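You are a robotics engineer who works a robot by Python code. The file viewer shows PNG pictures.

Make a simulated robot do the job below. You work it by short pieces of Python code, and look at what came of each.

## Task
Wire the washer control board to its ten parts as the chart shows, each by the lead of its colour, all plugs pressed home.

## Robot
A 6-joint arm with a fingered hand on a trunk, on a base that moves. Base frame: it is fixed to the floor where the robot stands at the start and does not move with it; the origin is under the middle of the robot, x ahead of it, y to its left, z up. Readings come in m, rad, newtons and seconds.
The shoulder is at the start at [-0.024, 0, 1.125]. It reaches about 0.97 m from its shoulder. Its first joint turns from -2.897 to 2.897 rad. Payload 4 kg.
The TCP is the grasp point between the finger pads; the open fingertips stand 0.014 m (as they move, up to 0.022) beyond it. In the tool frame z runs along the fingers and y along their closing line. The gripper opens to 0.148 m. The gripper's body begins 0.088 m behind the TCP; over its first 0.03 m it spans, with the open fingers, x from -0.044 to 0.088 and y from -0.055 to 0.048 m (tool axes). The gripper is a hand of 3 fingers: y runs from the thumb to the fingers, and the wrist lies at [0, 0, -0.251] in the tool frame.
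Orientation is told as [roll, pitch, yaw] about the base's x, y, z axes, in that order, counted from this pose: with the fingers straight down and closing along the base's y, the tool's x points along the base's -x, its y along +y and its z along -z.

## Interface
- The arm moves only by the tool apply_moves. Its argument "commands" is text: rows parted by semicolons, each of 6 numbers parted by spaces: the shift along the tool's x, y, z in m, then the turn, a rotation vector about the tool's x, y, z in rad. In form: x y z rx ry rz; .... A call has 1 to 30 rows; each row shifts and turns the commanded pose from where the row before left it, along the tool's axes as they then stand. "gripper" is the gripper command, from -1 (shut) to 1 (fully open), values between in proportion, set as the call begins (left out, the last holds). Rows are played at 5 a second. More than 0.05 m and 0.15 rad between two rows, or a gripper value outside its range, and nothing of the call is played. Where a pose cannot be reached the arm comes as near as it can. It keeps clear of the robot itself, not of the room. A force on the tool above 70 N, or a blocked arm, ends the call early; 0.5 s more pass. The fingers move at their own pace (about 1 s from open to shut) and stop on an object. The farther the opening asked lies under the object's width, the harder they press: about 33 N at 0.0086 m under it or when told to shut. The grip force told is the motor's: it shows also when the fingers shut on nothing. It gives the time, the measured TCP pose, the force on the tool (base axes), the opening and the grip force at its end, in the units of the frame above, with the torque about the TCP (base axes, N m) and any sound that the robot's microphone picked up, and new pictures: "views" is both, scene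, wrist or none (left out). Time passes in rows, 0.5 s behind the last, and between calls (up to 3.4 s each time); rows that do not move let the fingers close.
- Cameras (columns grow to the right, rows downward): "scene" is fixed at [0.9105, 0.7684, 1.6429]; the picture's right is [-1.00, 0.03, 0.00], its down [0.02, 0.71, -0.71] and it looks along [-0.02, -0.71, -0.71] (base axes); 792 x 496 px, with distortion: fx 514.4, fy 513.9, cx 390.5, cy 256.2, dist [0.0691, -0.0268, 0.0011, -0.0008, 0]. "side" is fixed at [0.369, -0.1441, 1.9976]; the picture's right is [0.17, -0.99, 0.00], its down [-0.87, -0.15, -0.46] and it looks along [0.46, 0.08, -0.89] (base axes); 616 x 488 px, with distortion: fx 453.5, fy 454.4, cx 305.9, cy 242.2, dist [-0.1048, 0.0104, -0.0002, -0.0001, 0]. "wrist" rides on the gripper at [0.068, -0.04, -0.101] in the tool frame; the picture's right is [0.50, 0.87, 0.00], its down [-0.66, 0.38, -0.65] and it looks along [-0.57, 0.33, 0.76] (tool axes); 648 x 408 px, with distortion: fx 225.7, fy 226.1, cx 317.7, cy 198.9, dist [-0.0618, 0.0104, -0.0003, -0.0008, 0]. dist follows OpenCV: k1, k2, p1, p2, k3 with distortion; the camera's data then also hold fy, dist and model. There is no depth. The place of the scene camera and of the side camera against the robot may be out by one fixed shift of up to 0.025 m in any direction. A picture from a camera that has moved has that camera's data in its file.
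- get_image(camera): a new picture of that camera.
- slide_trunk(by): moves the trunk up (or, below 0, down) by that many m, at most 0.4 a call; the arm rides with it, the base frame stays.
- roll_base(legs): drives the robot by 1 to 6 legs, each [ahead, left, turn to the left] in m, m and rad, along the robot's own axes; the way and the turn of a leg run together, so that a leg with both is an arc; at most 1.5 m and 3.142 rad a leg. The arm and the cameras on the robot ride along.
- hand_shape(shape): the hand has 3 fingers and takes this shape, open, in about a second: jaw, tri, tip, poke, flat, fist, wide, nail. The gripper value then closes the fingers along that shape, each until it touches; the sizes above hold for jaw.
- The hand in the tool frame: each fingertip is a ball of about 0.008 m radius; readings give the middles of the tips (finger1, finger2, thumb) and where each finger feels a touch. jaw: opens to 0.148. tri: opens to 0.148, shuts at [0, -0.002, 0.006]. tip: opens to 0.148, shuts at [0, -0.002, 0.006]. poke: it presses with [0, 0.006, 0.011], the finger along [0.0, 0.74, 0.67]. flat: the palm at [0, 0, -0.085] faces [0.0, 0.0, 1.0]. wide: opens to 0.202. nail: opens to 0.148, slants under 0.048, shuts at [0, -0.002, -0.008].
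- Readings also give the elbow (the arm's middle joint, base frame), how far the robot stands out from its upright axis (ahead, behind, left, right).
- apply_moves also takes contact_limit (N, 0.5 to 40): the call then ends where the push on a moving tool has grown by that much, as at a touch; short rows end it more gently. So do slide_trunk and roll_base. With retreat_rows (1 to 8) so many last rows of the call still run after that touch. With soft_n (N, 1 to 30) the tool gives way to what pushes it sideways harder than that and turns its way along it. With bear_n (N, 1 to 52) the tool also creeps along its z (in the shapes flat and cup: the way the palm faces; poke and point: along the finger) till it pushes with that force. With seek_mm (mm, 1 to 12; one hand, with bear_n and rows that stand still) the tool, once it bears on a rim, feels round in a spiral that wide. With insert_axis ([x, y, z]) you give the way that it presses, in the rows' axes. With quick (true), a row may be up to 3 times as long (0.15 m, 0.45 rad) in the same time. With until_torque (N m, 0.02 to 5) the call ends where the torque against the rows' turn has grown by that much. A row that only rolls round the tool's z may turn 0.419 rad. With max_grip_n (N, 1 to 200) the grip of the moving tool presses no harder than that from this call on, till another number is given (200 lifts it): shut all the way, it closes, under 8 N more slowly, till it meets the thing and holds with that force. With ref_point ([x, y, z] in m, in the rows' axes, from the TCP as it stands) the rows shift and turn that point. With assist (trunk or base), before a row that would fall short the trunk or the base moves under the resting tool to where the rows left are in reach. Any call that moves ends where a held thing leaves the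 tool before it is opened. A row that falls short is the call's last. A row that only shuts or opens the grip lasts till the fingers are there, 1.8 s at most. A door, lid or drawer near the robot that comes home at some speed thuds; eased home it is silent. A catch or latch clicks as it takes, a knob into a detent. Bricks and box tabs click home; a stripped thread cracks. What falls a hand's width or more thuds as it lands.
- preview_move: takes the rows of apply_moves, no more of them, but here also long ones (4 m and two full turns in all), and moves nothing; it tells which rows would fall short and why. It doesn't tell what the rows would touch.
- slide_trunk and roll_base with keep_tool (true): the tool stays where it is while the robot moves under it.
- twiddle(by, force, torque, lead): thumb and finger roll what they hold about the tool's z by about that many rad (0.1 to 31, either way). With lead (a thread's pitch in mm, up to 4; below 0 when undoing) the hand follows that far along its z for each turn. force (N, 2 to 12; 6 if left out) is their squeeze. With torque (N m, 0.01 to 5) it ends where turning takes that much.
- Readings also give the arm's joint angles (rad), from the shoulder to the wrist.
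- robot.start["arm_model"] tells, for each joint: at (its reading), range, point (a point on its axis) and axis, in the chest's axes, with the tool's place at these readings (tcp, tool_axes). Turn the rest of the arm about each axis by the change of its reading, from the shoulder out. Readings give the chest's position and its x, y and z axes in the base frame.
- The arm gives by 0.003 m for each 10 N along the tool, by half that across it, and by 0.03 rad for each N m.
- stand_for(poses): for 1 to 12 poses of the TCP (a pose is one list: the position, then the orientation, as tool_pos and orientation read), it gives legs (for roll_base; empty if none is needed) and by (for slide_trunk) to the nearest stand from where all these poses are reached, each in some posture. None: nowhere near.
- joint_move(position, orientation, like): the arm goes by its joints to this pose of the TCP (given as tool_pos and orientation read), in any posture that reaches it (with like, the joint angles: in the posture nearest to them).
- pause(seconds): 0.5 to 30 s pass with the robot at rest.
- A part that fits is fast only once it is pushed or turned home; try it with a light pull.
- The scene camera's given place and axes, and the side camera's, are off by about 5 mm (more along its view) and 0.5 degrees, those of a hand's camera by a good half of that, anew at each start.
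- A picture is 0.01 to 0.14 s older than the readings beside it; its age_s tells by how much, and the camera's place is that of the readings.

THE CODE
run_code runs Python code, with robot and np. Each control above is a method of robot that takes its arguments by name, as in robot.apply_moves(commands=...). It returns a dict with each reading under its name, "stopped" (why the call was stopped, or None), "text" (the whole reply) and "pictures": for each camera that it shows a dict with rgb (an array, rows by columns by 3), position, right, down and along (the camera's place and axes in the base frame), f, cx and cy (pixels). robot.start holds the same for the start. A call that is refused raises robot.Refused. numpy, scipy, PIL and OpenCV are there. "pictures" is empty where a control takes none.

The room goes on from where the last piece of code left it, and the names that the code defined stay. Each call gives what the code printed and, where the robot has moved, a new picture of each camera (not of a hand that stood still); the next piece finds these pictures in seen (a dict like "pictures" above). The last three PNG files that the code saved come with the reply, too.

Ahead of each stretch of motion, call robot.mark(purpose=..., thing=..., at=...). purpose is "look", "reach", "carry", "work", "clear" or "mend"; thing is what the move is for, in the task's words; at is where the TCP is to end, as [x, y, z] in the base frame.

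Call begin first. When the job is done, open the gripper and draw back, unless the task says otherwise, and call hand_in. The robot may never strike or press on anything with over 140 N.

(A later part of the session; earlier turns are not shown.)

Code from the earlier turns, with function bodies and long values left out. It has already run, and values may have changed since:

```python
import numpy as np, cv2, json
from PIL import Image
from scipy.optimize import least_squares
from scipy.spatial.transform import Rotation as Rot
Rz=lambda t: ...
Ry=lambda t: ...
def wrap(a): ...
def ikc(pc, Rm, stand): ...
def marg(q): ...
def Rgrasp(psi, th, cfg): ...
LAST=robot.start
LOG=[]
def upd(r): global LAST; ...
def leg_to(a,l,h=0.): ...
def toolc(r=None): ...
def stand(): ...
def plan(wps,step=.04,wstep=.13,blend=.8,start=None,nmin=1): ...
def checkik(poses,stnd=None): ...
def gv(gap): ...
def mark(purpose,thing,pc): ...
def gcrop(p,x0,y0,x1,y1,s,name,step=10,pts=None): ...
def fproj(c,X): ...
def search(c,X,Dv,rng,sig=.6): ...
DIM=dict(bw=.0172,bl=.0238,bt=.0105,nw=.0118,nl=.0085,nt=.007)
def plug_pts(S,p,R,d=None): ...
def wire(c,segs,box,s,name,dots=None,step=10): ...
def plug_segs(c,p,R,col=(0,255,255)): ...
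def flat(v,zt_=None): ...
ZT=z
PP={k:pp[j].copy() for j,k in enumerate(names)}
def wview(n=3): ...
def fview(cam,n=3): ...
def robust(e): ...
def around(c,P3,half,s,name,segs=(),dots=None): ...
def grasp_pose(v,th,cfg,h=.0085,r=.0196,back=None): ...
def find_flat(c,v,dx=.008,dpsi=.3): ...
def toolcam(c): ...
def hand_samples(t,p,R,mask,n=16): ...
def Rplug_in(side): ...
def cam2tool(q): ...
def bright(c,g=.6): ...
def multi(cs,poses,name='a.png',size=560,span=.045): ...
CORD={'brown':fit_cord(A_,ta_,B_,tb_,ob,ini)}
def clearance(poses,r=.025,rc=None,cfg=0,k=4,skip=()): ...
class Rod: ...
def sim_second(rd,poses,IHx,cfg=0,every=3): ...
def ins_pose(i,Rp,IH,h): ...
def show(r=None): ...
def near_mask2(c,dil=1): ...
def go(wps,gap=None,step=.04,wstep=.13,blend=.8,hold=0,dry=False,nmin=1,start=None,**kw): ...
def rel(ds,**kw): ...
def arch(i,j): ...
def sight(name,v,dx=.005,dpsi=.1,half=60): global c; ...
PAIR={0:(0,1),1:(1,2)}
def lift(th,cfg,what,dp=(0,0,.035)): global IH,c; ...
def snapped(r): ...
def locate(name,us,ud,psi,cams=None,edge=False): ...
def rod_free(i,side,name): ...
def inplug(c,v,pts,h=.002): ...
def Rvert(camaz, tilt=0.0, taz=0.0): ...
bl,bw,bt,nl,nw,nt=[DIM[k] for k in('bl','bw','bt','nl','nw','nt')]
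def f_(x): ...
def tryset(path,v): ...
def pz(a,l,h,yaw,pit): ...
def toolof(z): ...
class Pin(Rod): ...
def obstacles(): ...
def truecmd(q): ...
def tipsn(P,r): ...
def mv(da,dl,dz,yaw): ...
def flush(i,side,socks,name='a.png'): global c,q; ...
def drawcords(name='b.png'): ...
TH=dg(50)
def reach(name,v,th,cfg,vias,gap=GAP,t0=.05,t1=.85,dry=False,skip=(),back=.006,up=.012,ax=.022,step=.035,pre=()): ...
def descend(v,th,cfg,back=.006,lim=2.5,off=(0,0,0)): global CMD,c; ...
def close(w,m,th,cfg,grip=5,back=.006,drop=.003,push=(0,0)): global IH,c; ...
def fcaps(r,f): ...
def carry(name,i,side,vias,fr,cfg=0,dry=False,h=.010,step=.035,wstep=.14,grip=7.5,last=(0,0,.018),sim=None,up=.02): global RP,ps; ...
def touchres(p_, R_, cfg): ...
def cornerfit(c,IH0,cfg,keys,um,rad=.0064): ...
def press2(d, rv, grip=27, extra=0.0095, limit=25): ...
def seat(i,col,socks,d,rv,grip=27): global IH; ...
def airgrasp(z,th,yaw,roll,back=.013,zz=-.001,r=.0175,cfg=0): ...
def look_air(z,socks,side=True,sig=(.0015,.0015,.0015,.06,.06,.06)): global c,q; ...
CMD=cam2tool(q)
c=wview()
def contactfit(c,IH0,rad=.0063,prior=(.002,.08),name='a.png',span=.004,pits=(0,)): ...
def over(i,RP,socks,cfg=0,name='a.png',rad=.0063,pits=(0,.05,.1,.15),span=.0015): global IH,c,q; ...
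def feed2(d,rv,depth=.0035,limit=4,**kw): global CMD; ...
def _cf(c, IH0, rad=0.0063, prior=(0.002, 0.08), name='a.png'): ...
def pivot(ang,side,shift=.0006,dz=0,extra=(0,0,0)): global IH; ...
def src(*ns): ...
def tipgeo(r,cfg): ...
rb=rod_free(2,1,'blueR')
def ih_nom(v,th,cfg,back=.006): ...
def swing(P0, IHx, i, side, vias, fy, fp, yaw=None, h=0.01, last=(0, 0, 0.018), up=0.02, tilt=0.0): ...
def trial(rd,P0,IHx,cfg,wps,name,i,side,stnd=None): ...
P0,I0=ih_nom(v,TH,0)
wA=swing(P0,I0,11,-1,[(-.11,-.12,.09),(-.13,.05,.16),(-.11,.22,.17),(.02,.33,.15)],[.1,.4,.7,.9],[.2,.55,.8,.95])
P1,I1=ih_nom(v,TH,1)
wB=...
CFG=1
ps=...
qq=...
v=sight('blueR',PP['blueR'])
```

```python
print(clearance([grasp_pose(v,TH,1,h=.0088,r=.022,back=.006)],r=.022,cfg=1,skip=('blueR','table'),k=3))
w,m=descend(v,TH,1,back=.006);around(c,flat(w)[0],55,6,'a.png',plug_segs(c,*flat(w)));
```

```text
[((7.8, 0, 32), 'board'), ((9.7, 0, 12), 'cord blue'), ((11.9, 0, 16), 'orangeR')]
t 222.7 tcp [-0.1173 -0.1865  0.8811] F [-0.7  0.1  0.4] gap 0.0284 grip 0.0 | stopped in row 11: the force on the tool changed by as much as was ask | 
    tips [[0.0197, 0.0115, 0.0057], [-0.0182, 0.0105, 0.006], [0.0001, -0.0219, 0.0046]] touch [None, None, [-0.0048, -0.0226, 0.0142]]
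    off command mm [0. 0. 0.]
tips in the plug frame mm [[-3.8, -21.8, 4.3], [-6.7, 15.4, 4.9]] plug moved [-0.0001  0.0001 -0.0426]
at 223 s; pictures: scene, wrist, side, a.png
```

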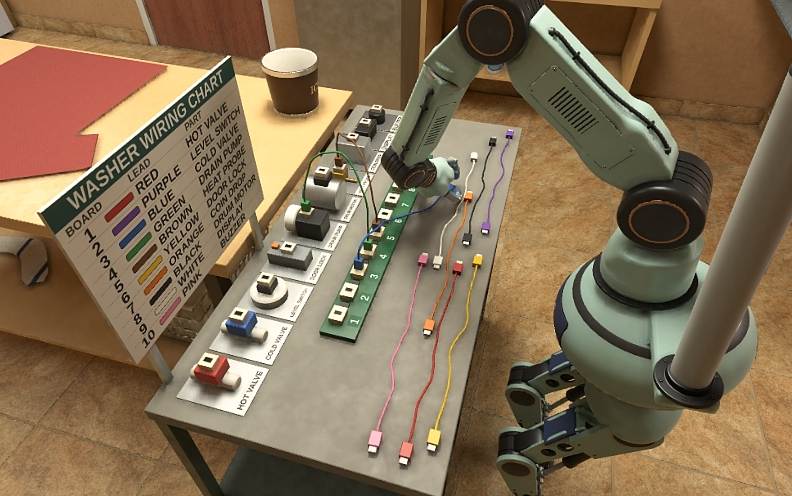

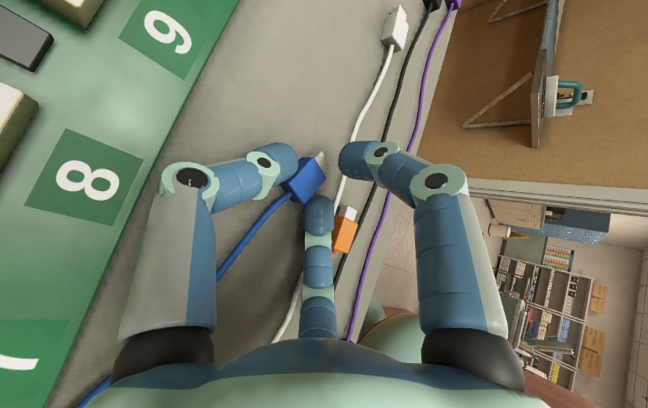

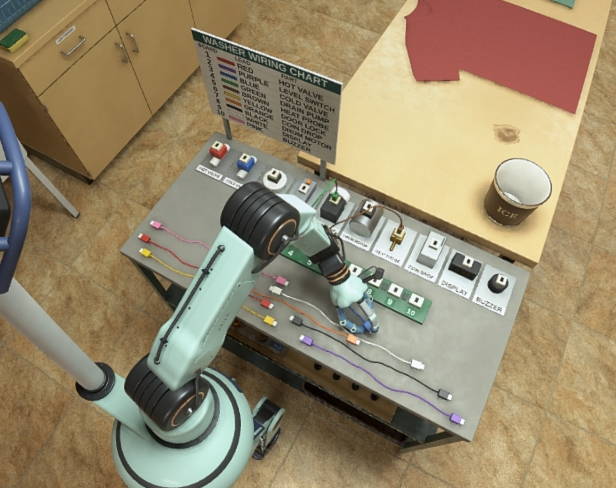

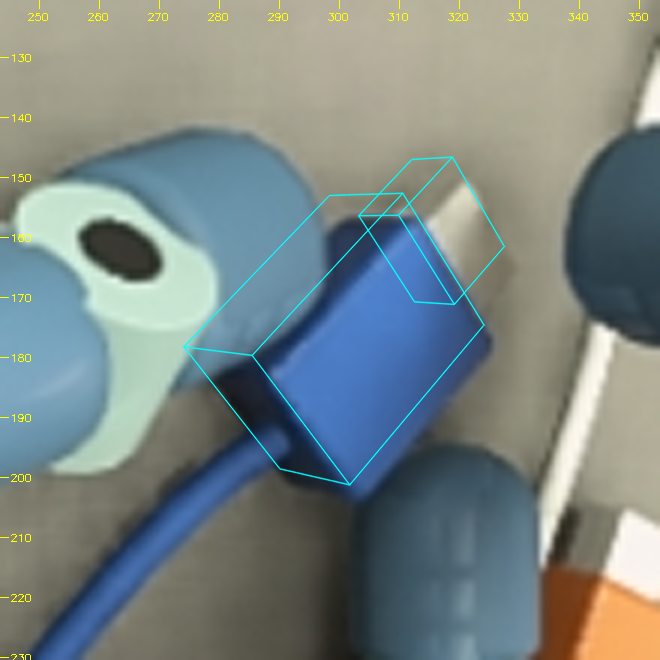

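```python
w=find_flat(c,v,dx=.004,dpsi=.12);p,R=cam2tool(c);m=(np.array(LAST['fingertips'])[list(PAIR[1])]@R.T+p-flat(w)[0])@flat(w)[1];print(np.round(m*1e3,1))
around(c,flat(w)[0],55,6,'a.png',plug_segs(c,*flat(w)));
```

```text
flat [-0.1187 -0.1878 -1.9998] moved [-0.0025  0.0012 -0.0674]
[[ -3.3 -19.2   4.3]
 [ -7.1  17.9   4.9]]
at 223 s; pictures: a.png
```

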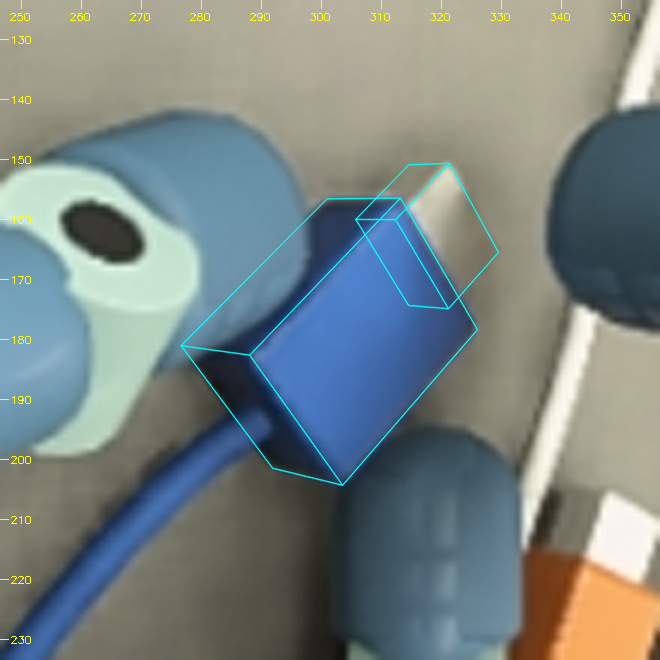

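```python
def rads(r=None):
    r=LAST if r is None else r;tp=np.array(r['fingertips']);return 'r '+str(np.round(np.hypot(tp[:,0],tp[:,1])*1e3,1))+' touch '+str([int(t is not None) for t in (r.get('touch') or [])])
def close2(w,m,cfg,gap=.009,grip=5,back=.006,drop=.0035,push=(0,0),still=3):
    global c
    mm=m.mean(0);sh=flat(w)[1]@np.array([np.clip(-back-(mm[0]+.0015),-.003,.003)*.7,-mm[1]*.5*(not any(push)),0])+[push[0],push[1],0]
    mark('work','plug',CMD[0]);r=rel([sh*.8+[0,0,-drop*.7],sh*.2+[0,0,-drop*.3]]+[[0,0,0]]*still,gripper=gv(gap),max_grip_n=grip);print(rads());return r
r=close2(w,m,1)
c=wview();w=find_flat(c,w,dx=.003,dpsi=.15);p,R=cam2tool(c);m=(np.array(LAST['fingertips'])@R.T+p-flat(w)[0])@flat(w)[1];print(np.round(m*1e3,1))
around(c,flat(w)[0],55,6,'a.png',plug_segs(c,*flat(w)));
```

```text
t 224.1 tcp [-0.1179 -0.1837  0.8789] F [ 0.8 -0.3  2.3] gap 0.0171 grip 5.0 |  | 
    tips [[0.0079, 0.0037, 0.0024], [-0.014, 0.0107, 0.0065], [0.0004, -0.015, 0.0057]] touch [None, [-0.0124, 0.0056, 0.0056], [-0.0025, -0.012, 0.0074]]
    off command mm [-1.6  1.4  1.3]
r [ 8.7 17.6 15. ] touch [0, 1, 1]
flat [-0.1241 -0.1865 -1.9609] moved [-0.0054  0.0013  0.0389]
[[  2.1   3.8  20. ]
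 [ -4.3 -13.4   5.6]
 [ -6.   16.    5.8]]
at 224 s; pictures: scene, wrist, side, a.png
```

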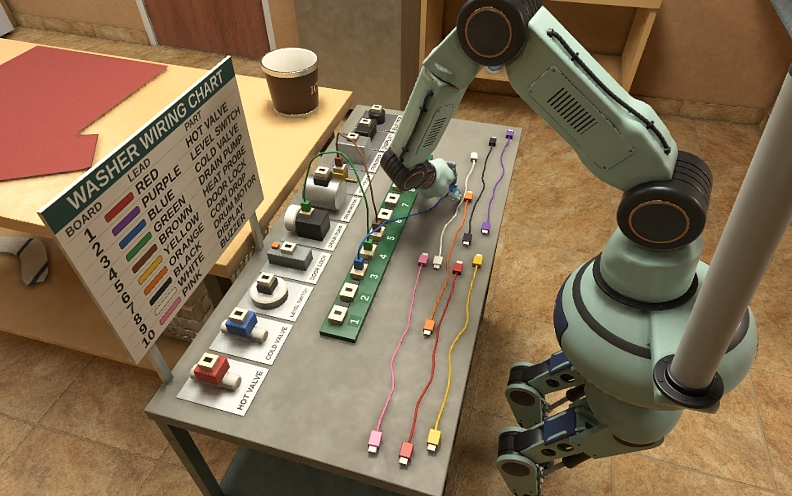

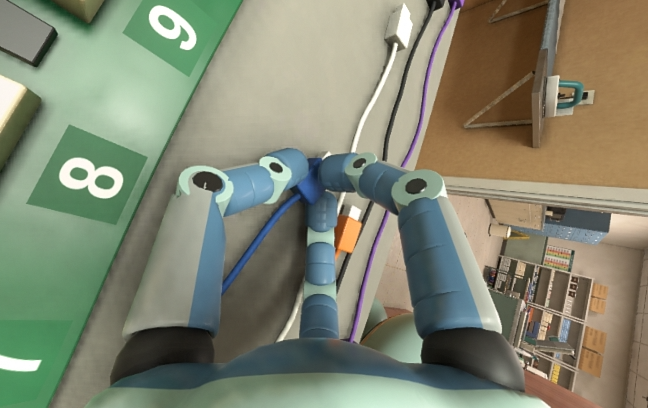

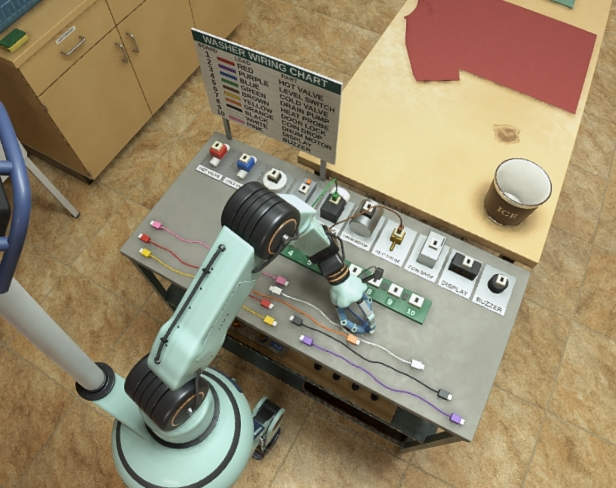

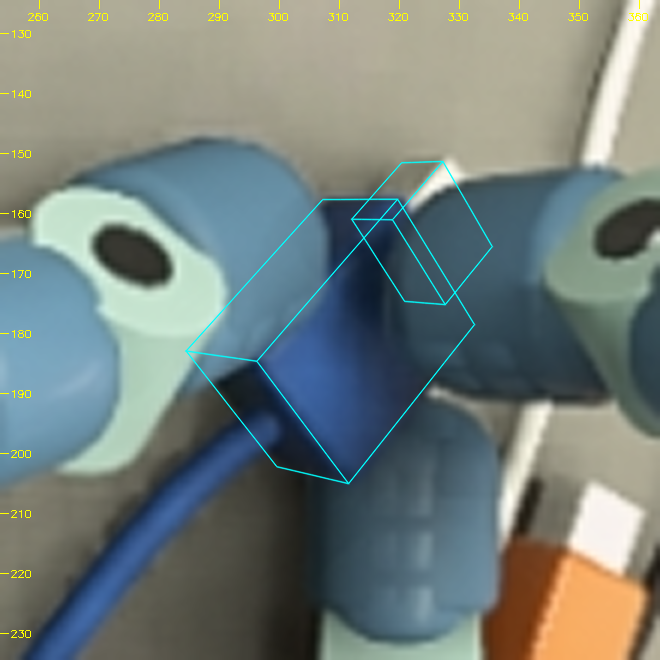

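```python
print(ZT);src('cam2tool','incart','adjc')
for n in(49,78,-2,-1):
    r=LOG[n];p,R=toolc(r);tp=np.array(r['fingertips'])@R.T+p;print(n,np.round((tp[:,2]-ZT)*1e3,1),np.round(p,4),np.round(np.degrees(np.arccos(-R[2,2])),1),[None if t is None else np.round(((np.array(t)@R.T+p)[2]-ZT)*1e3,1) for t in r['touch']],r['moment'])
p,R=cam2tool(c);p2,R2=toolc();print(np.round((p-p2)*1e3,1),Rot.from_matrix(R@R2.T).as_rotvec())
sc=fview('scene');dc=fview('side');multi([sc,dc],[flat(w)],'a.png',600,.05)
```

```text
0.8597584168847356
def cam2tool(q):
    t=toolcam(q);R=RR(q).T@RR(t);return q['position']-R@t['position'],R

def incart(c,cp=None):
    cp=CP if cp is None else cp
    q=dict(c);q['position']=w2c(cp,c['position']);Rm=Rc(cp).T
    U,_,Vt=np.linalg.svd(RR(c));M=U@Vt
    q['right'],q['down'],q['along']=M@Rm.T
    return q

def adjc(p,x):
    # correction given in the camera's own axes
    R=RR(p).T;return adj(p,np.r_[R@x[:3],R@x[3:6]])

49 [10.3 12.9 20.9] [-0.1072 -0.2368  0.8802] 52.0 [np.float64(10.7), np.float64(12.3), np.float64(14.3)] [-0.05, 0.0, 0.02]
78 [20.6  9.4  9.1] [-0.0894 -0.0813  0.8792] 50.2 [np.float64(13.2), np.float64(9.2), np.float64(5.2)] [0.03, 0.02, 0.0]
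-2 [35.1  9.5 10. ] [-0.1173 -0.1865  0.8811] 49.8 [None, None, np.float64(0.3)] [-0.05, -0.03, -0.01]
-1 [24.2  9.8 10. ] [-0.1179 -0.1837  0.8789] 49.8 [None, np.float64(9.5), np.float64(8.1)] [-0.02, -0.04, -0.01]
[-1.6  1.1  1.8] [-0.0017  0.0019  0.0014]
at 224 s; pictures: a.png
```

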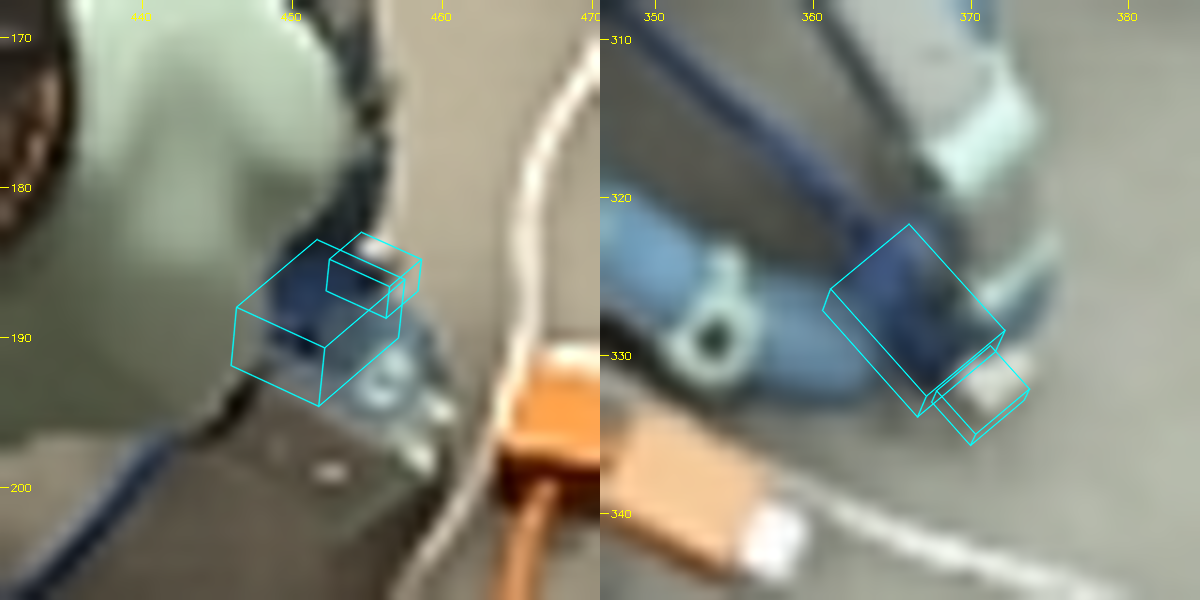

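```python
c_old=c;g=robot.get_image(camera='wrist');print([k for k in g if k!='pictures'],g.get('text','')[:600])
c=wview();Image.fromarray(np.hstack([gcrop(dict(k,rgb=bright(k,.7)),270,130,400,230,5,None) for k in(c_old,c)])).save('a.png')
```

```text
['stopped', 'text', 'taken'] taken
at 224 s; pictures: a.png
```

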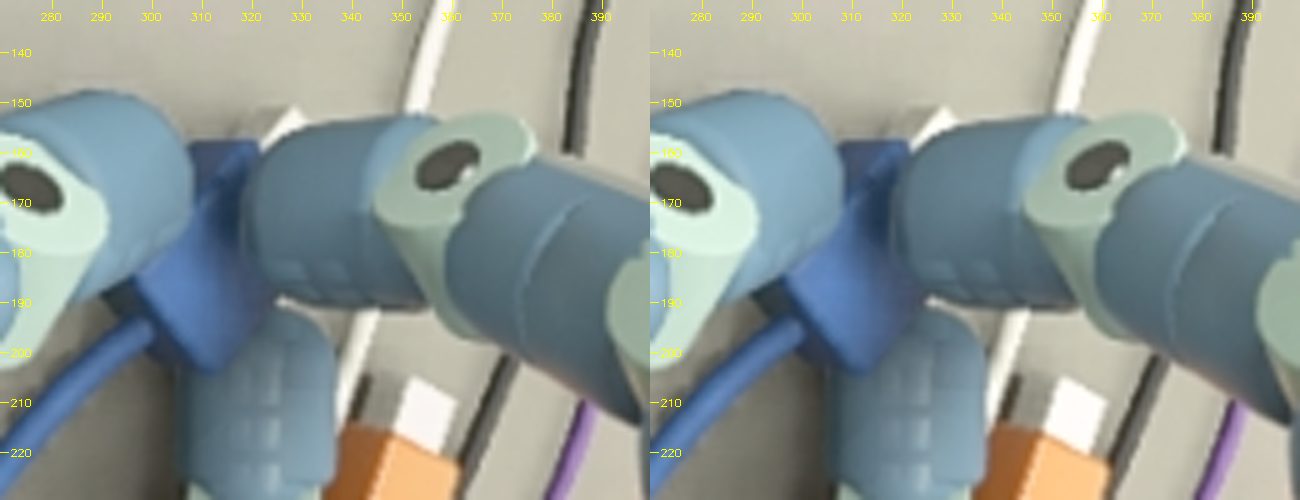

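```python
r=rel([[0,0,0]]*2,gripper=gv(.009),max_grip_n=20);print(rads());p,R=toolc();print(np.round(((np.array(r['fingertips'])@R.T+p)[:,2]-ZT)*1e3,1))
c=wview();Image.fromarray(np.hstack([gcrop(dict(k,rgb=bright(k,.7)),270,130,400,230,5,None) for k in(c_old,c)])).save('a.png')
```

```text
t 225.0 tcp [-0.1181 -0.1837  0.8789] F [ 0.1 -0.   1.3] gap 0.0159 grip 14.2 |  | 
    tips [[0.0028, 0.0023, -0.0016], [-0.0141, 0.0103, 0.0063], [0.0001, -0.0139, 0.0052]] touch [[-0.0013, 0.0019, 0.0084], [-0.0112, 0.0054, 0.0058], [-0.0035, -0.01, 0.0054]]
    off command mm [-1.8  1.4  1.3]
r [ 3.6 17.5 13.9] touch [1, 1, 1]
[22.9  9.7 10.5]
at 225 s; pictures: scene, wrist, side, a.png
```

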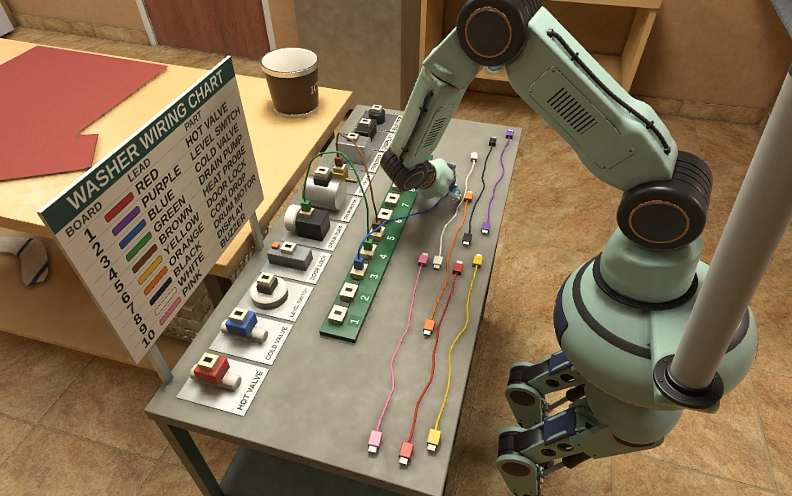

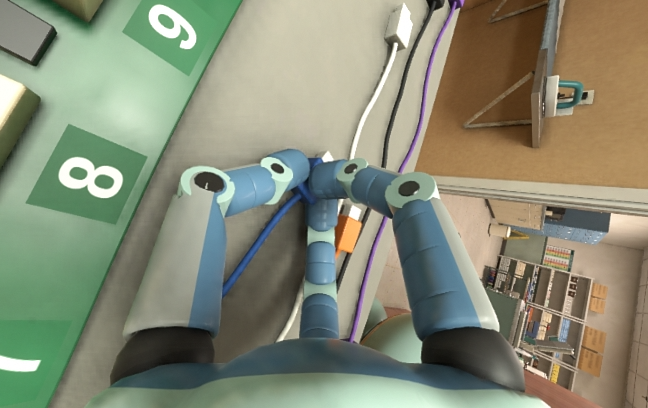

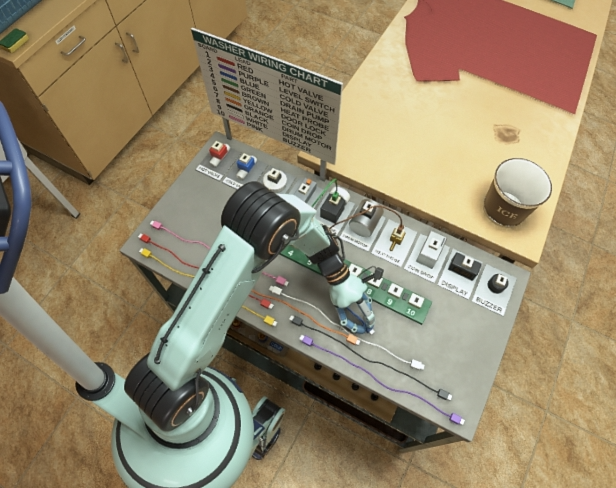

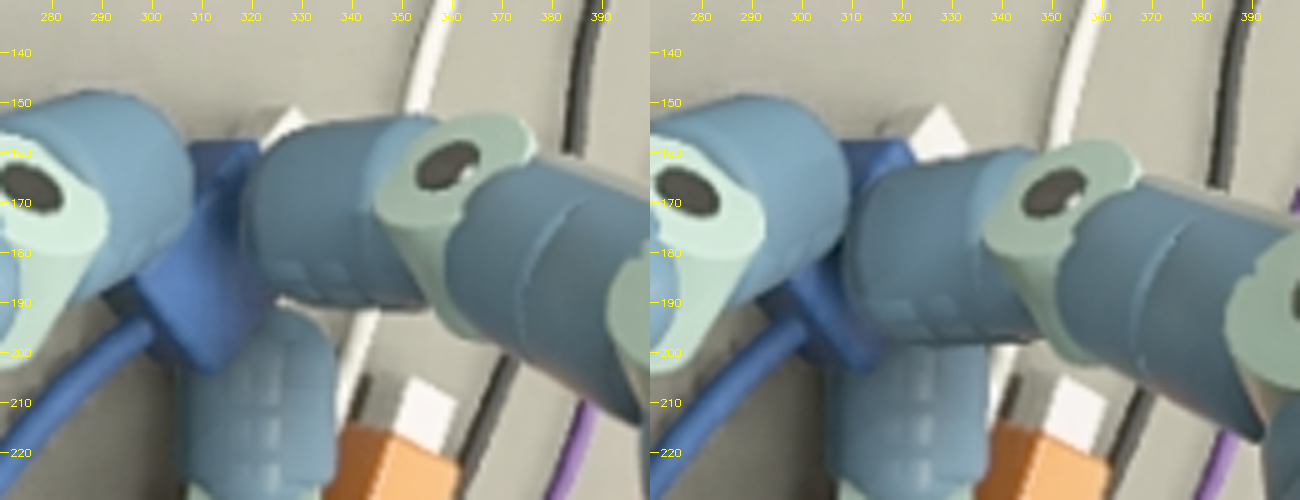

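```python
ZP=[.0035,.0009]
def _cf(c,IH0,rad=.0063,prior=(.002,.08),name='a.png'):
    t=toolcam(c);mask=near_mask2(c);tp=np.array(LAST['fingertips']);hb=np.array([bl,bw,bt])/2;a,b=PAIR[CFG];k=3-a-b
    tc=np.array([v for v in(LAST.get('touch') or []) if v is not None]).reshape(-1,3);pv=(tp[a]+tp[b])/2
    def P_(x):
        Q=IH0[1]@Rot.from_rotvec(x[3:]).as_matrix()@IH0[1].T;return pv+Q@(IH0[0]-pv)+x[:3],Q@IH0[1]
    x=np.zeros(6)
    def sd(m): e=np.abs(m)-hb;return np.linalg.norm(np.maximum(e,0),axis=1)+np.minimum(e.max(1),0)
    def con(y):
        p_,R_=P_(y);m=(tp-p_)@R_;s=sd(m)
        return np.r_[(m[a,1]+m[b,1])/2/.0005,min(s[k]-.007,0)/.001,robust(sd((tc-p_)@R_)/.0008),(m[a,2]-m[b,2])/.001,(m[a,0]-m[b,0])/.0015,((m[a,2]+m[b,2])/2-ZP[0])/ZP[1]]
    for rg in(2.5,1.8,1.3,1.3):
        S=hand_samples(t,*P_(x),mask);Xp,Dv=plug_pts(S,*P_(x));u,n,ok,g_=search(t,Xp,Dv,rg);S,u,n=S[ok],u[ok],n[ok]
        o=least_squares(lambda y:np.r_[.45*robust(((fproj(t,plug_pts(S,*P_(y))[0])-u)*n).sum(1)/.7),con(y),y[:3]/prior[0],y[3:]/prior[1]],x,x_scale=[1e-3]*3+[.05]*3);x=o.x
    p_,R_=P_(x);print('in hand: theta %.1f'%np.degrees(np.arctan2(R_[2,0],-R_[2,2])),'tips',np.round((tp-p_)@R_*1e3,1).tolist(),'n',len(S),'rms %.2f'%np.sqrt(np.mean(o.fun**2)),'moved',np.round(x[:3]*1e3,1),np.round(x[3:],2))
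    if name:
        t2=dict(t);t2['rgb']=bright(t,.7);wire(t2,plug_segs(t,p_,R_),(275,135,365,220),8,name,dots=u)
    return p_,R_
def ih_pinch(th,x=-.005,z=.0035):
    tp=np.array(LAST['fingertips'])[list(PAIR[CFG])];R=Rgrasp(0,th,CFG).T;return tp.mean(0)-R@[x,0,z],R
IH=contactfit(c,ih_pinch(TH),prior=(.002,.06),span=.003);IH_table=IH;c_table=c
```

```text
coarse [ 0.   0.  -0.5] 0 in hand: theta 49.8 tips [[-3.0, 1.4, 16.0], [-4.0, -14.2, 3.0], [-4.5, 13.9, 3.5]] n 52 rms 0.26 moved [ 0.1 -0.1 -1.1] [ 0.01 -0.    0.01]
at 225 s; pictures: a.png
```

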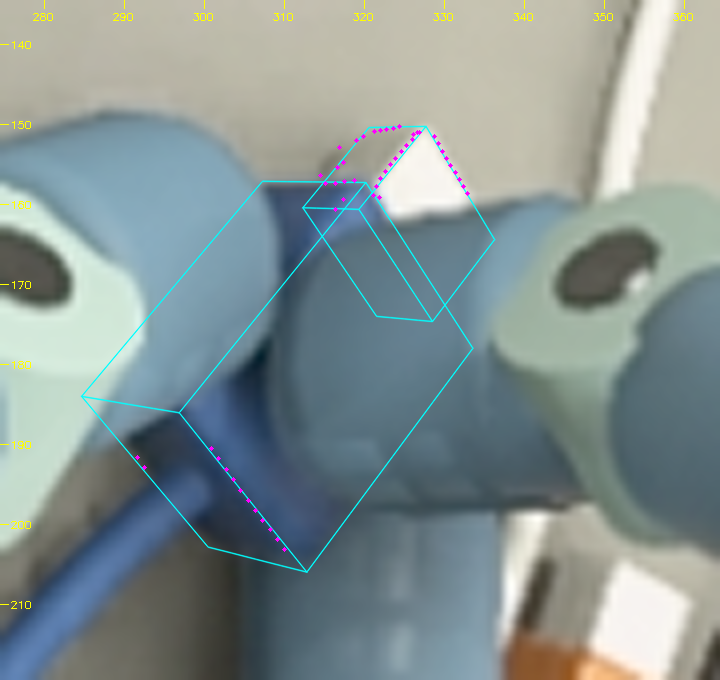

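```python
P0=CMD;RP=Rplug_in(1)
W=swing(P0,IH,11,1,[(-.135,-.135,.085),(-.16,-.03,.125),(-.16,.17,.125),(-.11,.28,.14),(.02,.345,.135)],[.13,.45,.45,.75,.97],[.3,.58,.58,.8,.97],yaw=-np.pi)
r2=trial(rb,P0,IH,1,W,'blueR',11,1,stnd=(-.473,.289,0))
W1=W[:5];W2=W[7:]
ps=go(W1,dry=True,step=.035,wstep=.14);s0,ps2=plan(W2,.035,.14,start=W[6]);print(len(ps2),checkik(ps2,(-.473,.289,0)))
```

```text
35 rows margin -0.14 reach 0.689 jump 6.22 
 way [((15.6, 33, 47), 'chart'), ((16.6, 33, 0), 'sock11'), ((25.4, 33, 1), 'part11'), ((28.0, 0, 15), 'orangeR')] 
 home [((-2.4, 0, 0), 'sock11'), ((6.1, 0, 0), 'part11'), ((13.2, 0, 8), 'sock10')]
hand-cord mm [23 30 33 35 35 35 35 34 34 35 34 33 32 34 34 33 33 32 32 31 32 34 37 38 38 38] twist -4.22
[[0.004, 0.153, 0.08], [0.025, 0.165, 0.121], [0.056, 0.184, 0.152], [0.089, 0.21, 0.175], [0.119, 0.244, 0.189], [0.141, 0.286, 0.188], [0.152, 0.326, 0.166], [0.153, 0.348, 0.124]]
13 rows margin 0.06 reach 0.468 jump 0.16
17 margin 0.17 reach 0.689 jump 1.25
at 225 s; pictures: none, as the robot has not moved
```

```python
def jprint(ps,stnd,q0=None,every=2):
    qq=np.array(LAST['joint angles']) if q0 is None else q0
    for n,(p,R) in enumerate(ps):
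        s,_=ikc(p,R,stnd);qq=min(s,key=lambda v:np.abs(v-qq).sum())
        if n%every==0 or n==len(ps)-1: print(np.round(p-[0,0,ZT],3),np.round(qq,2),'%.2f'%marg(qq))
    return qq
print([j['range'] for j in robot.start['arm_model']['joints']] if 'joints' in robot.start['arm_model'] else robot.start['arm_model'])
qq=jprint(ps,stand());print();jprint(ps2,(-.473,.289,0),qq);
```

```text
{'at': [0.48206, -0.07802, 0.0, 2.08288, 0.07173, 1.02014, -2.08689], 'range': [[-2.86234, 2.86234], [-1.46608, 2.05949], [0.0, 0.0], [0.03491, 2.56563], [-2.86234, 2.86234], [-2.00713, 2.00713], [-3.00197, 3.00197]], 'point': [[0.03, 0.0, -0.1675], [0.03, 0.0, 0.0], [0.0223, 0.0041, 0.112], [0.0378, -0.0041, 0.3762], [0.1408, -0.058, 0.3642], [0.3297, -0.1568, 0.2654], [0.339, -0.1569, 0.196]], 'axis': [[0.0, 0.0, -1.0], [0.4636, 0.886, 0.0], [0.0, 0.0, 0.0], [0.4636, 0.886, 0.0], [0.8039, -0.4206, -0.4206], [0.4892, 0.8698, 0.0651], [0.1322, -0.0002, -0.9912]], 'slides': [False, False, False, False, False, False, False], 'tcp': [0.3629, -0.1569, 0.0169], 'tool_axes': [[-0.9912, 0.0001, -0.1322], [0.0001, 1.0, -0.0002], [0.1322, -0.0002, -0.9912]]}
[-0.117 -0.184  0.033] [ 0.2   0.67  0.    1.95 -1.11  0.97 -2.57] 0.43
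[-0.125 -0.163  0.059] [ 0.26  0.54  0.    1.95 -0.79  0.91 -2.78] 0.23
[-0.133 -0.139  0.081] [ 0.33  0.42  0.    1.97 -0.49  0.85 -2.94] 0.07
[-0.141 -0.111  0.094] [ 0.37  0.34  0.    2.01 -0.28  0.84 -2.9 ] 0.10
[-0.148 -0.081  0.105] [ 0.39  0.26  0.    2.08 -0.09  0.81 -2.81] 0.19
[-0.155 -0.052  0.117] [ 0.39  0.15  0.    2.2   0.04  0.71 -2.65] 0.35
[-0.16  -0.03   0.125] [ 0.37  0.07  0.    2.29  0.12  0.63 -2.52] 0.27

[-0.156  0.178  0.126] [ 0.34  0.05  0.    2.31  0.12  0.59 -2.43] 0.26
[-0.141  0.211  0.131] [ 0.21  0.    0.    2.37  0.02  0.47 -1.96] 0.20
[-0.126  0.245  0.135] [ 0.02 -0.02  0.    2.39 -0.36  0.42 -1.2 ] 0.17
[-0.108  0.277  0.139] [-0.18  0.03  0.    2.35 -0.72  0.53 -0.45] 0.22
[-0.061  0.305  0.138] [-0.32  0.21  0.    2.14 -0.81  0.76 -0.05] 0.43
[-0.007  0.331  0.136] [-0.39  0.42  0.    1.83 -0.77  1.03  0.14] 0.74
[0.052 0.349 0.131] [-0.39  0.63  0.    1.48 -0.73  1.24  0.16] 0.77
[0.119 0.358 0.123] [-0.37  0.85  0.    1.09 -0.71  1.4   0.06] 0.61
[0.151 0.362 0.101] [-0.35  1.01  0.    0.83 -0.71  1.48 -0.  ] 0.53
at 225 s; pictures: none, as the robot has not moved
```

```python
W=swing(P0,IH,11,1,[(-.13,-.135,.08),(-.145,-.03,.12),(-.145,.17,.12),(-.10,.28,.135),(.02,.345,.135)],[.2,.53,.53,.8,.97],[.24,.58,.58,.8,.97],yaw=-np.pi)
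W1=W[:5];ps=go(W1,dry=True,step=.035,wstep=.14);qq=jprint(ps,stand())
save=CORD.pop('blue');print(clearance(ps[1:],r=.0165,rc=.005,cfg=1,skip=('blueR',),k=3));CORD['blue']=save
assert min(marg(min(ikc(p,R,stand())[0],key=lambda v:abs(v[5]-.8))) for p,R in ps)>.12
mark('carry','blue plug to the cold valve',W[-1][0]);r=go(W1,step=.035,wstep=.14);print(rads())
c=wview();IH=contactfit(c,IH,prior=(.002,.1),span=.0015,pits=(-.2,-.1,0,.1,.2,.3))
```

```text
14 rows margin 0.23 reach 0.490 jump 0.16
[-0.117 -0.184  0.032] [ 0.2   0.67  0.    1.95 -1.11  0.97 -2.57] 0.43
[-0.122 -0.165  0.055] [ 0.24  0.59  0.    1.89 -0.8   0.99 -2.72] 0.29
[-0.127 -0.144  0.072] [ 0.3   0.52  0.    1.87 -0.53  1.   -2.77] 0.23
[-0.132 -0.12   0.086] [ 0.34  0.45  0.    1.89 -0.33  0.98 -2.73] 0.27
[-0.136 -0.092  0.096] [ 0.37  0.36  0.    1.96 -0.15  0.92 -2.64] 0.36
[-0.14  -0.065  0.107] [ 0.38  0.25  0.    2.08 -0.01  0.8  -2.51] 0.48
[-0.144 -0.037  0.117] [ 0.36  0.14  0.    2.22  0.09  0.66 -2.32] 0.35
[-0.145 -0.03   0.12 ] [ 0.35  0.11  0.    2.26  0.1   0.62 -2.26] 0.31
[((27.1, 0, 12), 'table'), ((27.5, 0, 16), 'orangeR'), ((32.6, 0, 47), 'cord brown')]
14 rows margin 0.23 reach 0.490 jump 0.16
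t 228.3 tcp [-0.1475 -0.0294  0.9795] F [-0.4  0.9  0.3] gap 0.0158 grip 13.8 |  | 
    tips [[0.0006, 0.0022, -0.0008], [-0.0147, 0.01, 0.0058], [0.0001, -0.0139, 0.0052]] touch [[0.0002, -0.0041, 0.0084], [-0.0122, 0.0052, 0.006], [-0.0031, -0.0098, 0.0053]]
    off command mm [-2.5  0.6 -0.3]
r [ 2.3 17.8 13.9] touch [1, 1, 1]
coarse [ 0.5  0.  -0.5] 0.1 in hand: theta 56.5 tips [[-5.3, 0.6, 14.5], [-4.7, -14.1, 3.5], [-5.3, 14.0, 3.7]] n 49 rms 0.24 moved [-0.1  0.1 -0.1] [ 0.02  0.02 -0.03]
at 228 s; pictures: scene, wrist, side, a.png
```

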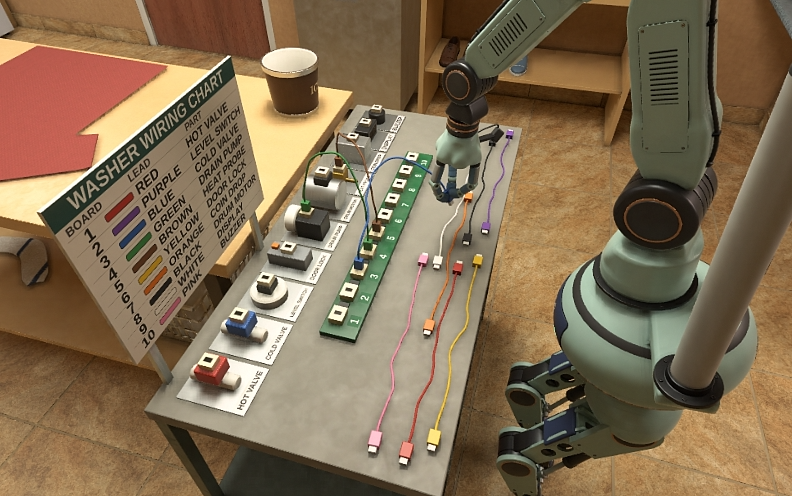

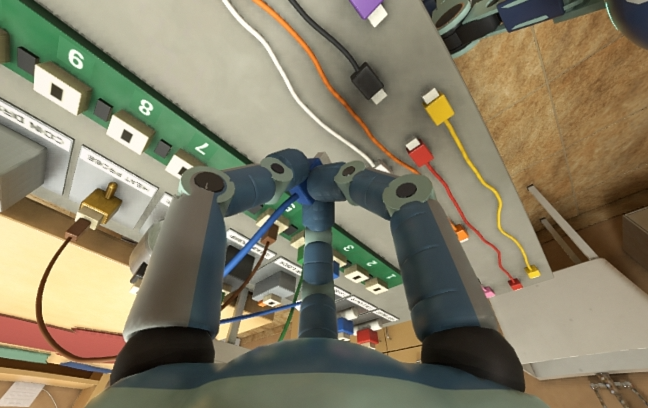

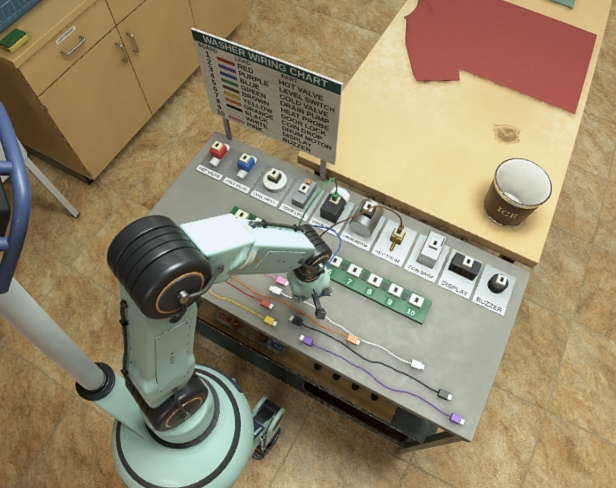

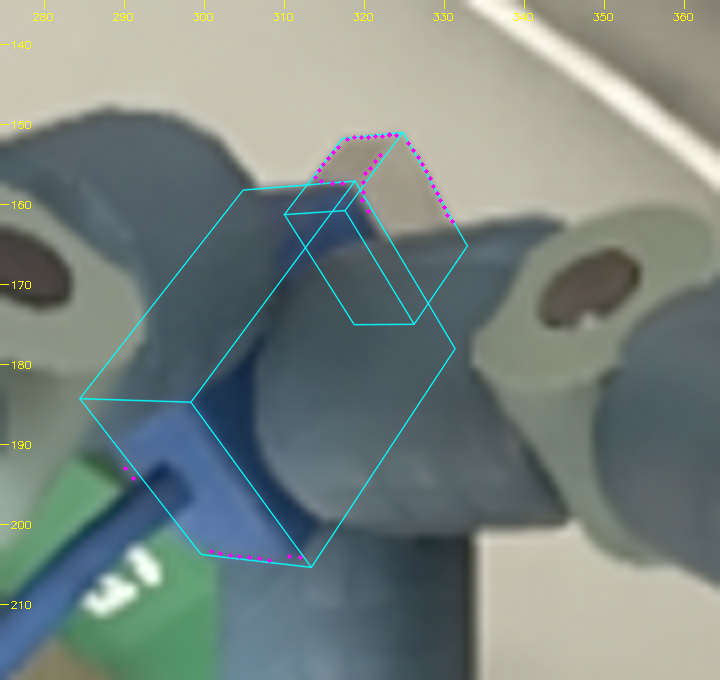

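```python
r=upd(robot.roll_base(legs=[leg_to(-.473,.285)]));show();CMD=toolc();print(stand(),rads())
c=wview();IH=contactfit(c,IH,prior=(.002,.1),span=.0015,pits=(-.1,0,.1))
W2=swing(CMD,IH,11,1,[(-.10,.28,.135),(.02,.345,.135)],[.55,.94],[0,0],up=0)
def Rto(P0,IHx,side):
    # yaw and pitch of the held plug, from where they are to upright
    Rp0=P0[1]@IHx[1];psi0=np.arctan2(-Rp0[0,1],Rp0[1,1]);Q=Rz(psi0).T@Rp0;pit0=np.arctan2(-Q[2,0],Q[0,0]);return psi0,pit0,Rot.from_matrix(Ry(pit0).T@Q).as_rotvec()
def swing(P0,IHx,i,side,vias,fy,fp,yaw=None,h=.010,last=(0,0,.018),up=.02):
    psi0,pit0,E=Rto(P0,IHx,side);pe,Re=ins_pose(i,Rplug_in(side),IHx,h)
    dpsi=wrap(side*np.pi/2-psi0);dpsi=dpsi if yaw is None else dpsi+2*np.pi*np.round((yaw-dpsi)/(2*np.pi))
    def Rf(a,b): return Rz(psi0+dpsi*a)@Ry(pit0+(np.pi/2-pit0)*b)@Rot.from_rotvec(E*(1-b)).as_matrix()@IHx[1].T
    W=[(P0[0]+[0,0,up],0,0)]+[(np.array([v[0],v[1],ZT+v[2]]),a,b) for v,a,b in zip(vias,fy,fp)]+[(pe+last,1,1),(pe,1,1)];o=[(W[0][0],P0[1])] if up else []
    for (p0,a0,b0),(p1,a1,b1) in zip(W,W[1:]):
        o+=[(p0+(p1-p0)*t,Rf(a0+(a1-a0)*t,b0+(b1-b0)*t)) for t in(.5,1.)]
    return o
W2=swing(CMD,IH,11,1,[(-.10,.28,.135),(.02,.345,.135)],[.55,.94],[.5,.93],up=0);ps=go(W2,dry=True,step=.035,wstep=.14);jprint(ps,stand())
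save=CORD.pop('blue');print(clearance(ps[1:],r=.0165,rc=.005,cfg=1,skip=('blueR',),k=4));CORD['blue']=save
```

```text
t 230.4 tcp [-0.147   0.1669  0.9788] F [ 0.2 -0.3 -0.2] gap 0.0152 grip 8.8 |  | 
    tips [[0.0034, 0.0015, -0.0004], [-0.014, 0.0093, 0.0062], [0.0005, -0.0152, 0.0056]] touch [None, [-0.0106, 0.0059, 0.0059], [-0.0028, -0.0101, 0.0052]]
[-0.4726  0.2834 -0.0007] r [ 3.7 16.8 15.2] touch [0, 1, 1]
coarse [ 0.5  0.  -1. ] -0.1 in hand: theta 54.5 tips [[-3.8, 1.8, 15.9], [-4.3, -13.7, 3.0], [-5.7, 14.7, 3.5]] n 65 rms 0.30 moved [ 1.  -0.1 -0.8] [-0.03  0.06 -0.02]
15 rows margin 0.24 reach 0.697 jump 0.39
[-0.143  0.177  0.12 ] [ 0.3   0.08  0.    2.29  0.07  0.58 -2.14] 0.28
[-0.126  0.218  0.126] [ 0.12  0.04  0.    2.33 -0.14  0.49 -1.52] 0.24
[-0.109  0.259  0.132] [-0.09  0.06  0.    2.3  -0.48  0.54 -0.77] 0.27
[-0.072  0.295  0.135] [-0.26  0.19  0.    2.14 -0.65  0.74 -0.25] 0.43
[-0.013  0.327  0.135] [-0.35  0.4   0.    1.82 -0.66  1.01  0.02] 0.75
[0.05  0.349 0.132] [-0.37  0.63  0.    1.45 -0.63  1.25  0.07] 0.76
[0.118 0.358 0.124] [-0.35  0.85  0.    1.04 -0.61  1.42 -0.02] 0.59
[0.152 0.363 0.102] [-0.34  1.02  0.    0.76 -0.61  1.52 -0.08] 0.49
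[((2.6, 13, 47), 'chart'), ((20.0, 13, 0), 'sock11'), ((29.0, 13, 0), 'part11'), ((36.4, 13, 8), 'sock10')]
at 231 s; pictures: scene, wrist, side, a.png
```

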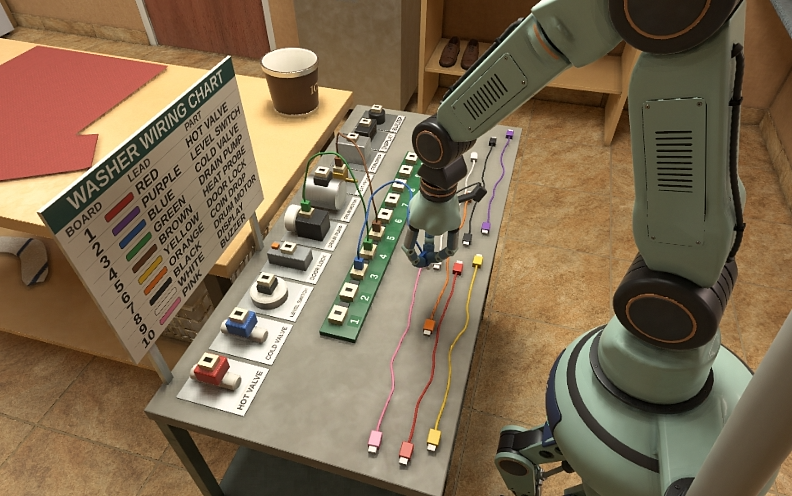

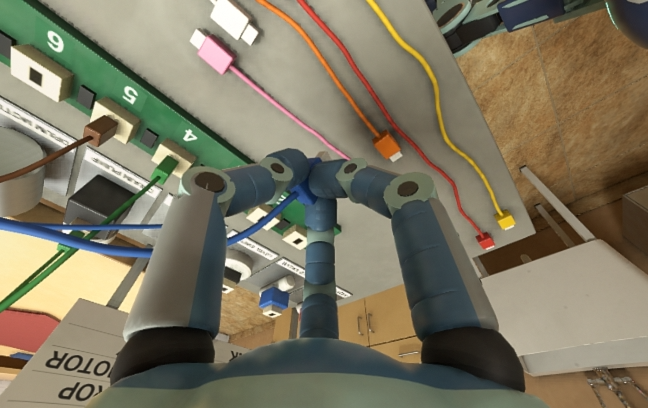

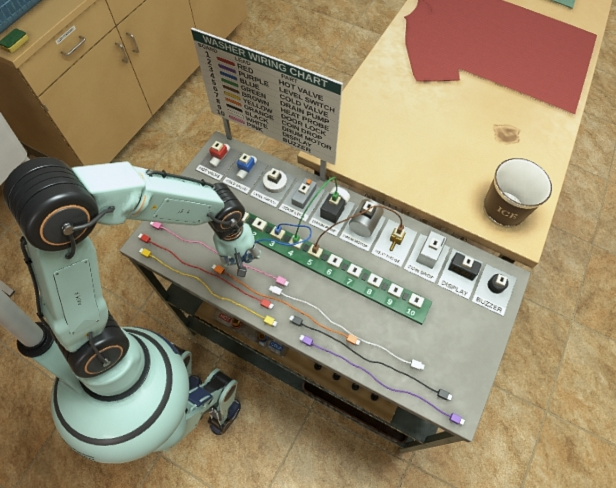

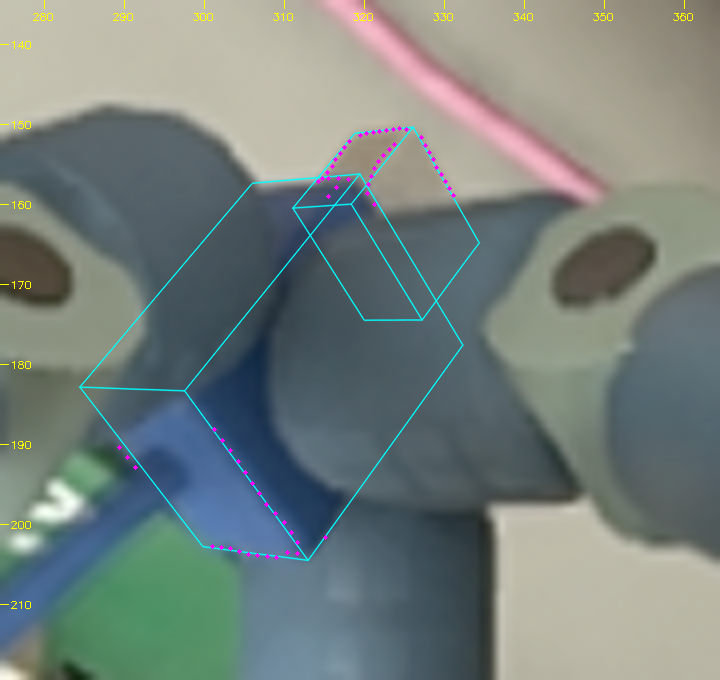

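```python
def swing(P0,IHx,i,side,vias,fy,fp,yaw=None,h=.010,last=(0,0,.018),up=.02,lean=0.):
    global RP
    RP=Ry(-lean)@Rplug_in(side);psi0,pit0,E=Rto(P0,IHx,side);pe,Re=ins_pose(i,RP,IHx,h)
    dpsi=wrap(side*np.pi/2-psi0);dpsi=dpsi if yaw is None else dpsi+2*np.pi*np.round((yaw-dpsi)/(2*np.pi))
    def Rf(a,b): return Ry(-lean*b)@Rz(psi0+dpsi*a)@Ry(pit0+(np.pi/2-pit0)*b)@Rot.from_rotvec(E*(1-b)).as_matrix()@IHx[1].T
    W=[(P0[0]+[0,0,up],0,0)]+[(np.array([v[0],v[1],ZT+v[2]]),a,b) for v,a,b in zip(vias,fy,fp)]+[(pe+last,1,1),(pe,1,1)];o=[(W[0][0],P0[1])] if up else []
    for (p0,a0,b0),(p1,a1,b1) in zip(W,W[1:]):
        o+=[(p0+(p1-p0)*t,Rf(a0+(a1-a0)*t,b0+(b1-b0)*t)) for t in(.5,1.)]
    return o
def cl(ps,name,k=4,r=.0165,rc=.005):
    save=CORD.pop(name[:-1],None);o=clearance(ps,r=r,rc=rc,cfg=CFG,skip=(name,),k=k)
    if save is not None: CORD[name[:-1]]=save
    return o
W2=swing(CMD,IH,11,1,[(-.10,.28,.135),(.02,.345,.135)],[.55,.94],[.5,.93],up=0,lean=.035,last=(-.004,0,.018));ps=go(W2,dry=True,step=.035,wstep=.14);k=cl(ps,'blueR');print(k);assert k[0][0][0]>8
mark('carry','blue plug to the cold valve',W2[-1][0]);r=go(W2,step=.035,wstep=.14,hold=2);print(rads())
d,rv=over(11,RP,[10,11,12],pits=(-.1,-.05,0,.05,.1))
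```

```text
15 rows margin 0.23 reach 0.690 jump 0.39
[((10.6, 14, 47), 'chart'), ((19.9, 14, 0), 'sock11'), ((28.9, 14, 0), 'part11'), ((36.4, 14, 8), 'sock10')]
17 rows margin 0.23 reach 0.690 jump 0.39
t 234.4 tcp [0.1505 0.3622 0.9608] F [ 0.1  0.2 -0.2] gap 0.0161 grip 14.0 |  | 
    tips [[0.0007, 0.0014, -0.0013], [-0.0141, 0.0087, 0.0064], [-0.0007, -0.0147, 0.0042]] touch [[-0.0004, -0.0049, 0.0064], [-0.0112, 0.0052, 0.0067], [-0.003, -0.0107, 0.005]]
    off command mm [-0.6 -0.4 -1.1]
r [ 1.6 16.6 14.7] touch [1, 1, 1]
coarse [-0.5  0.   0. ] 0.05 in hand: theta 55.4 tips [[-4.9, 0.8, 14.5], [-3.6, -13.3, 3.1], [-5.9, 13.6, 3.2]] n 54 rms 0.32 moved [-0.3 -0.2 -0.4] [ 0.04 -0.03  0.02]
cam fit mm [ 0.6909 -1.432  -0.2123] rot [ 0.0086 -0.0035  0.0031] n 96 rms 0.89
nose - slot mm [-0.1 -0.9 10. ] plug rot [-0.007  0.018 -0.031]
at 234 s; pictures: scene, wrist, side, a.png
```

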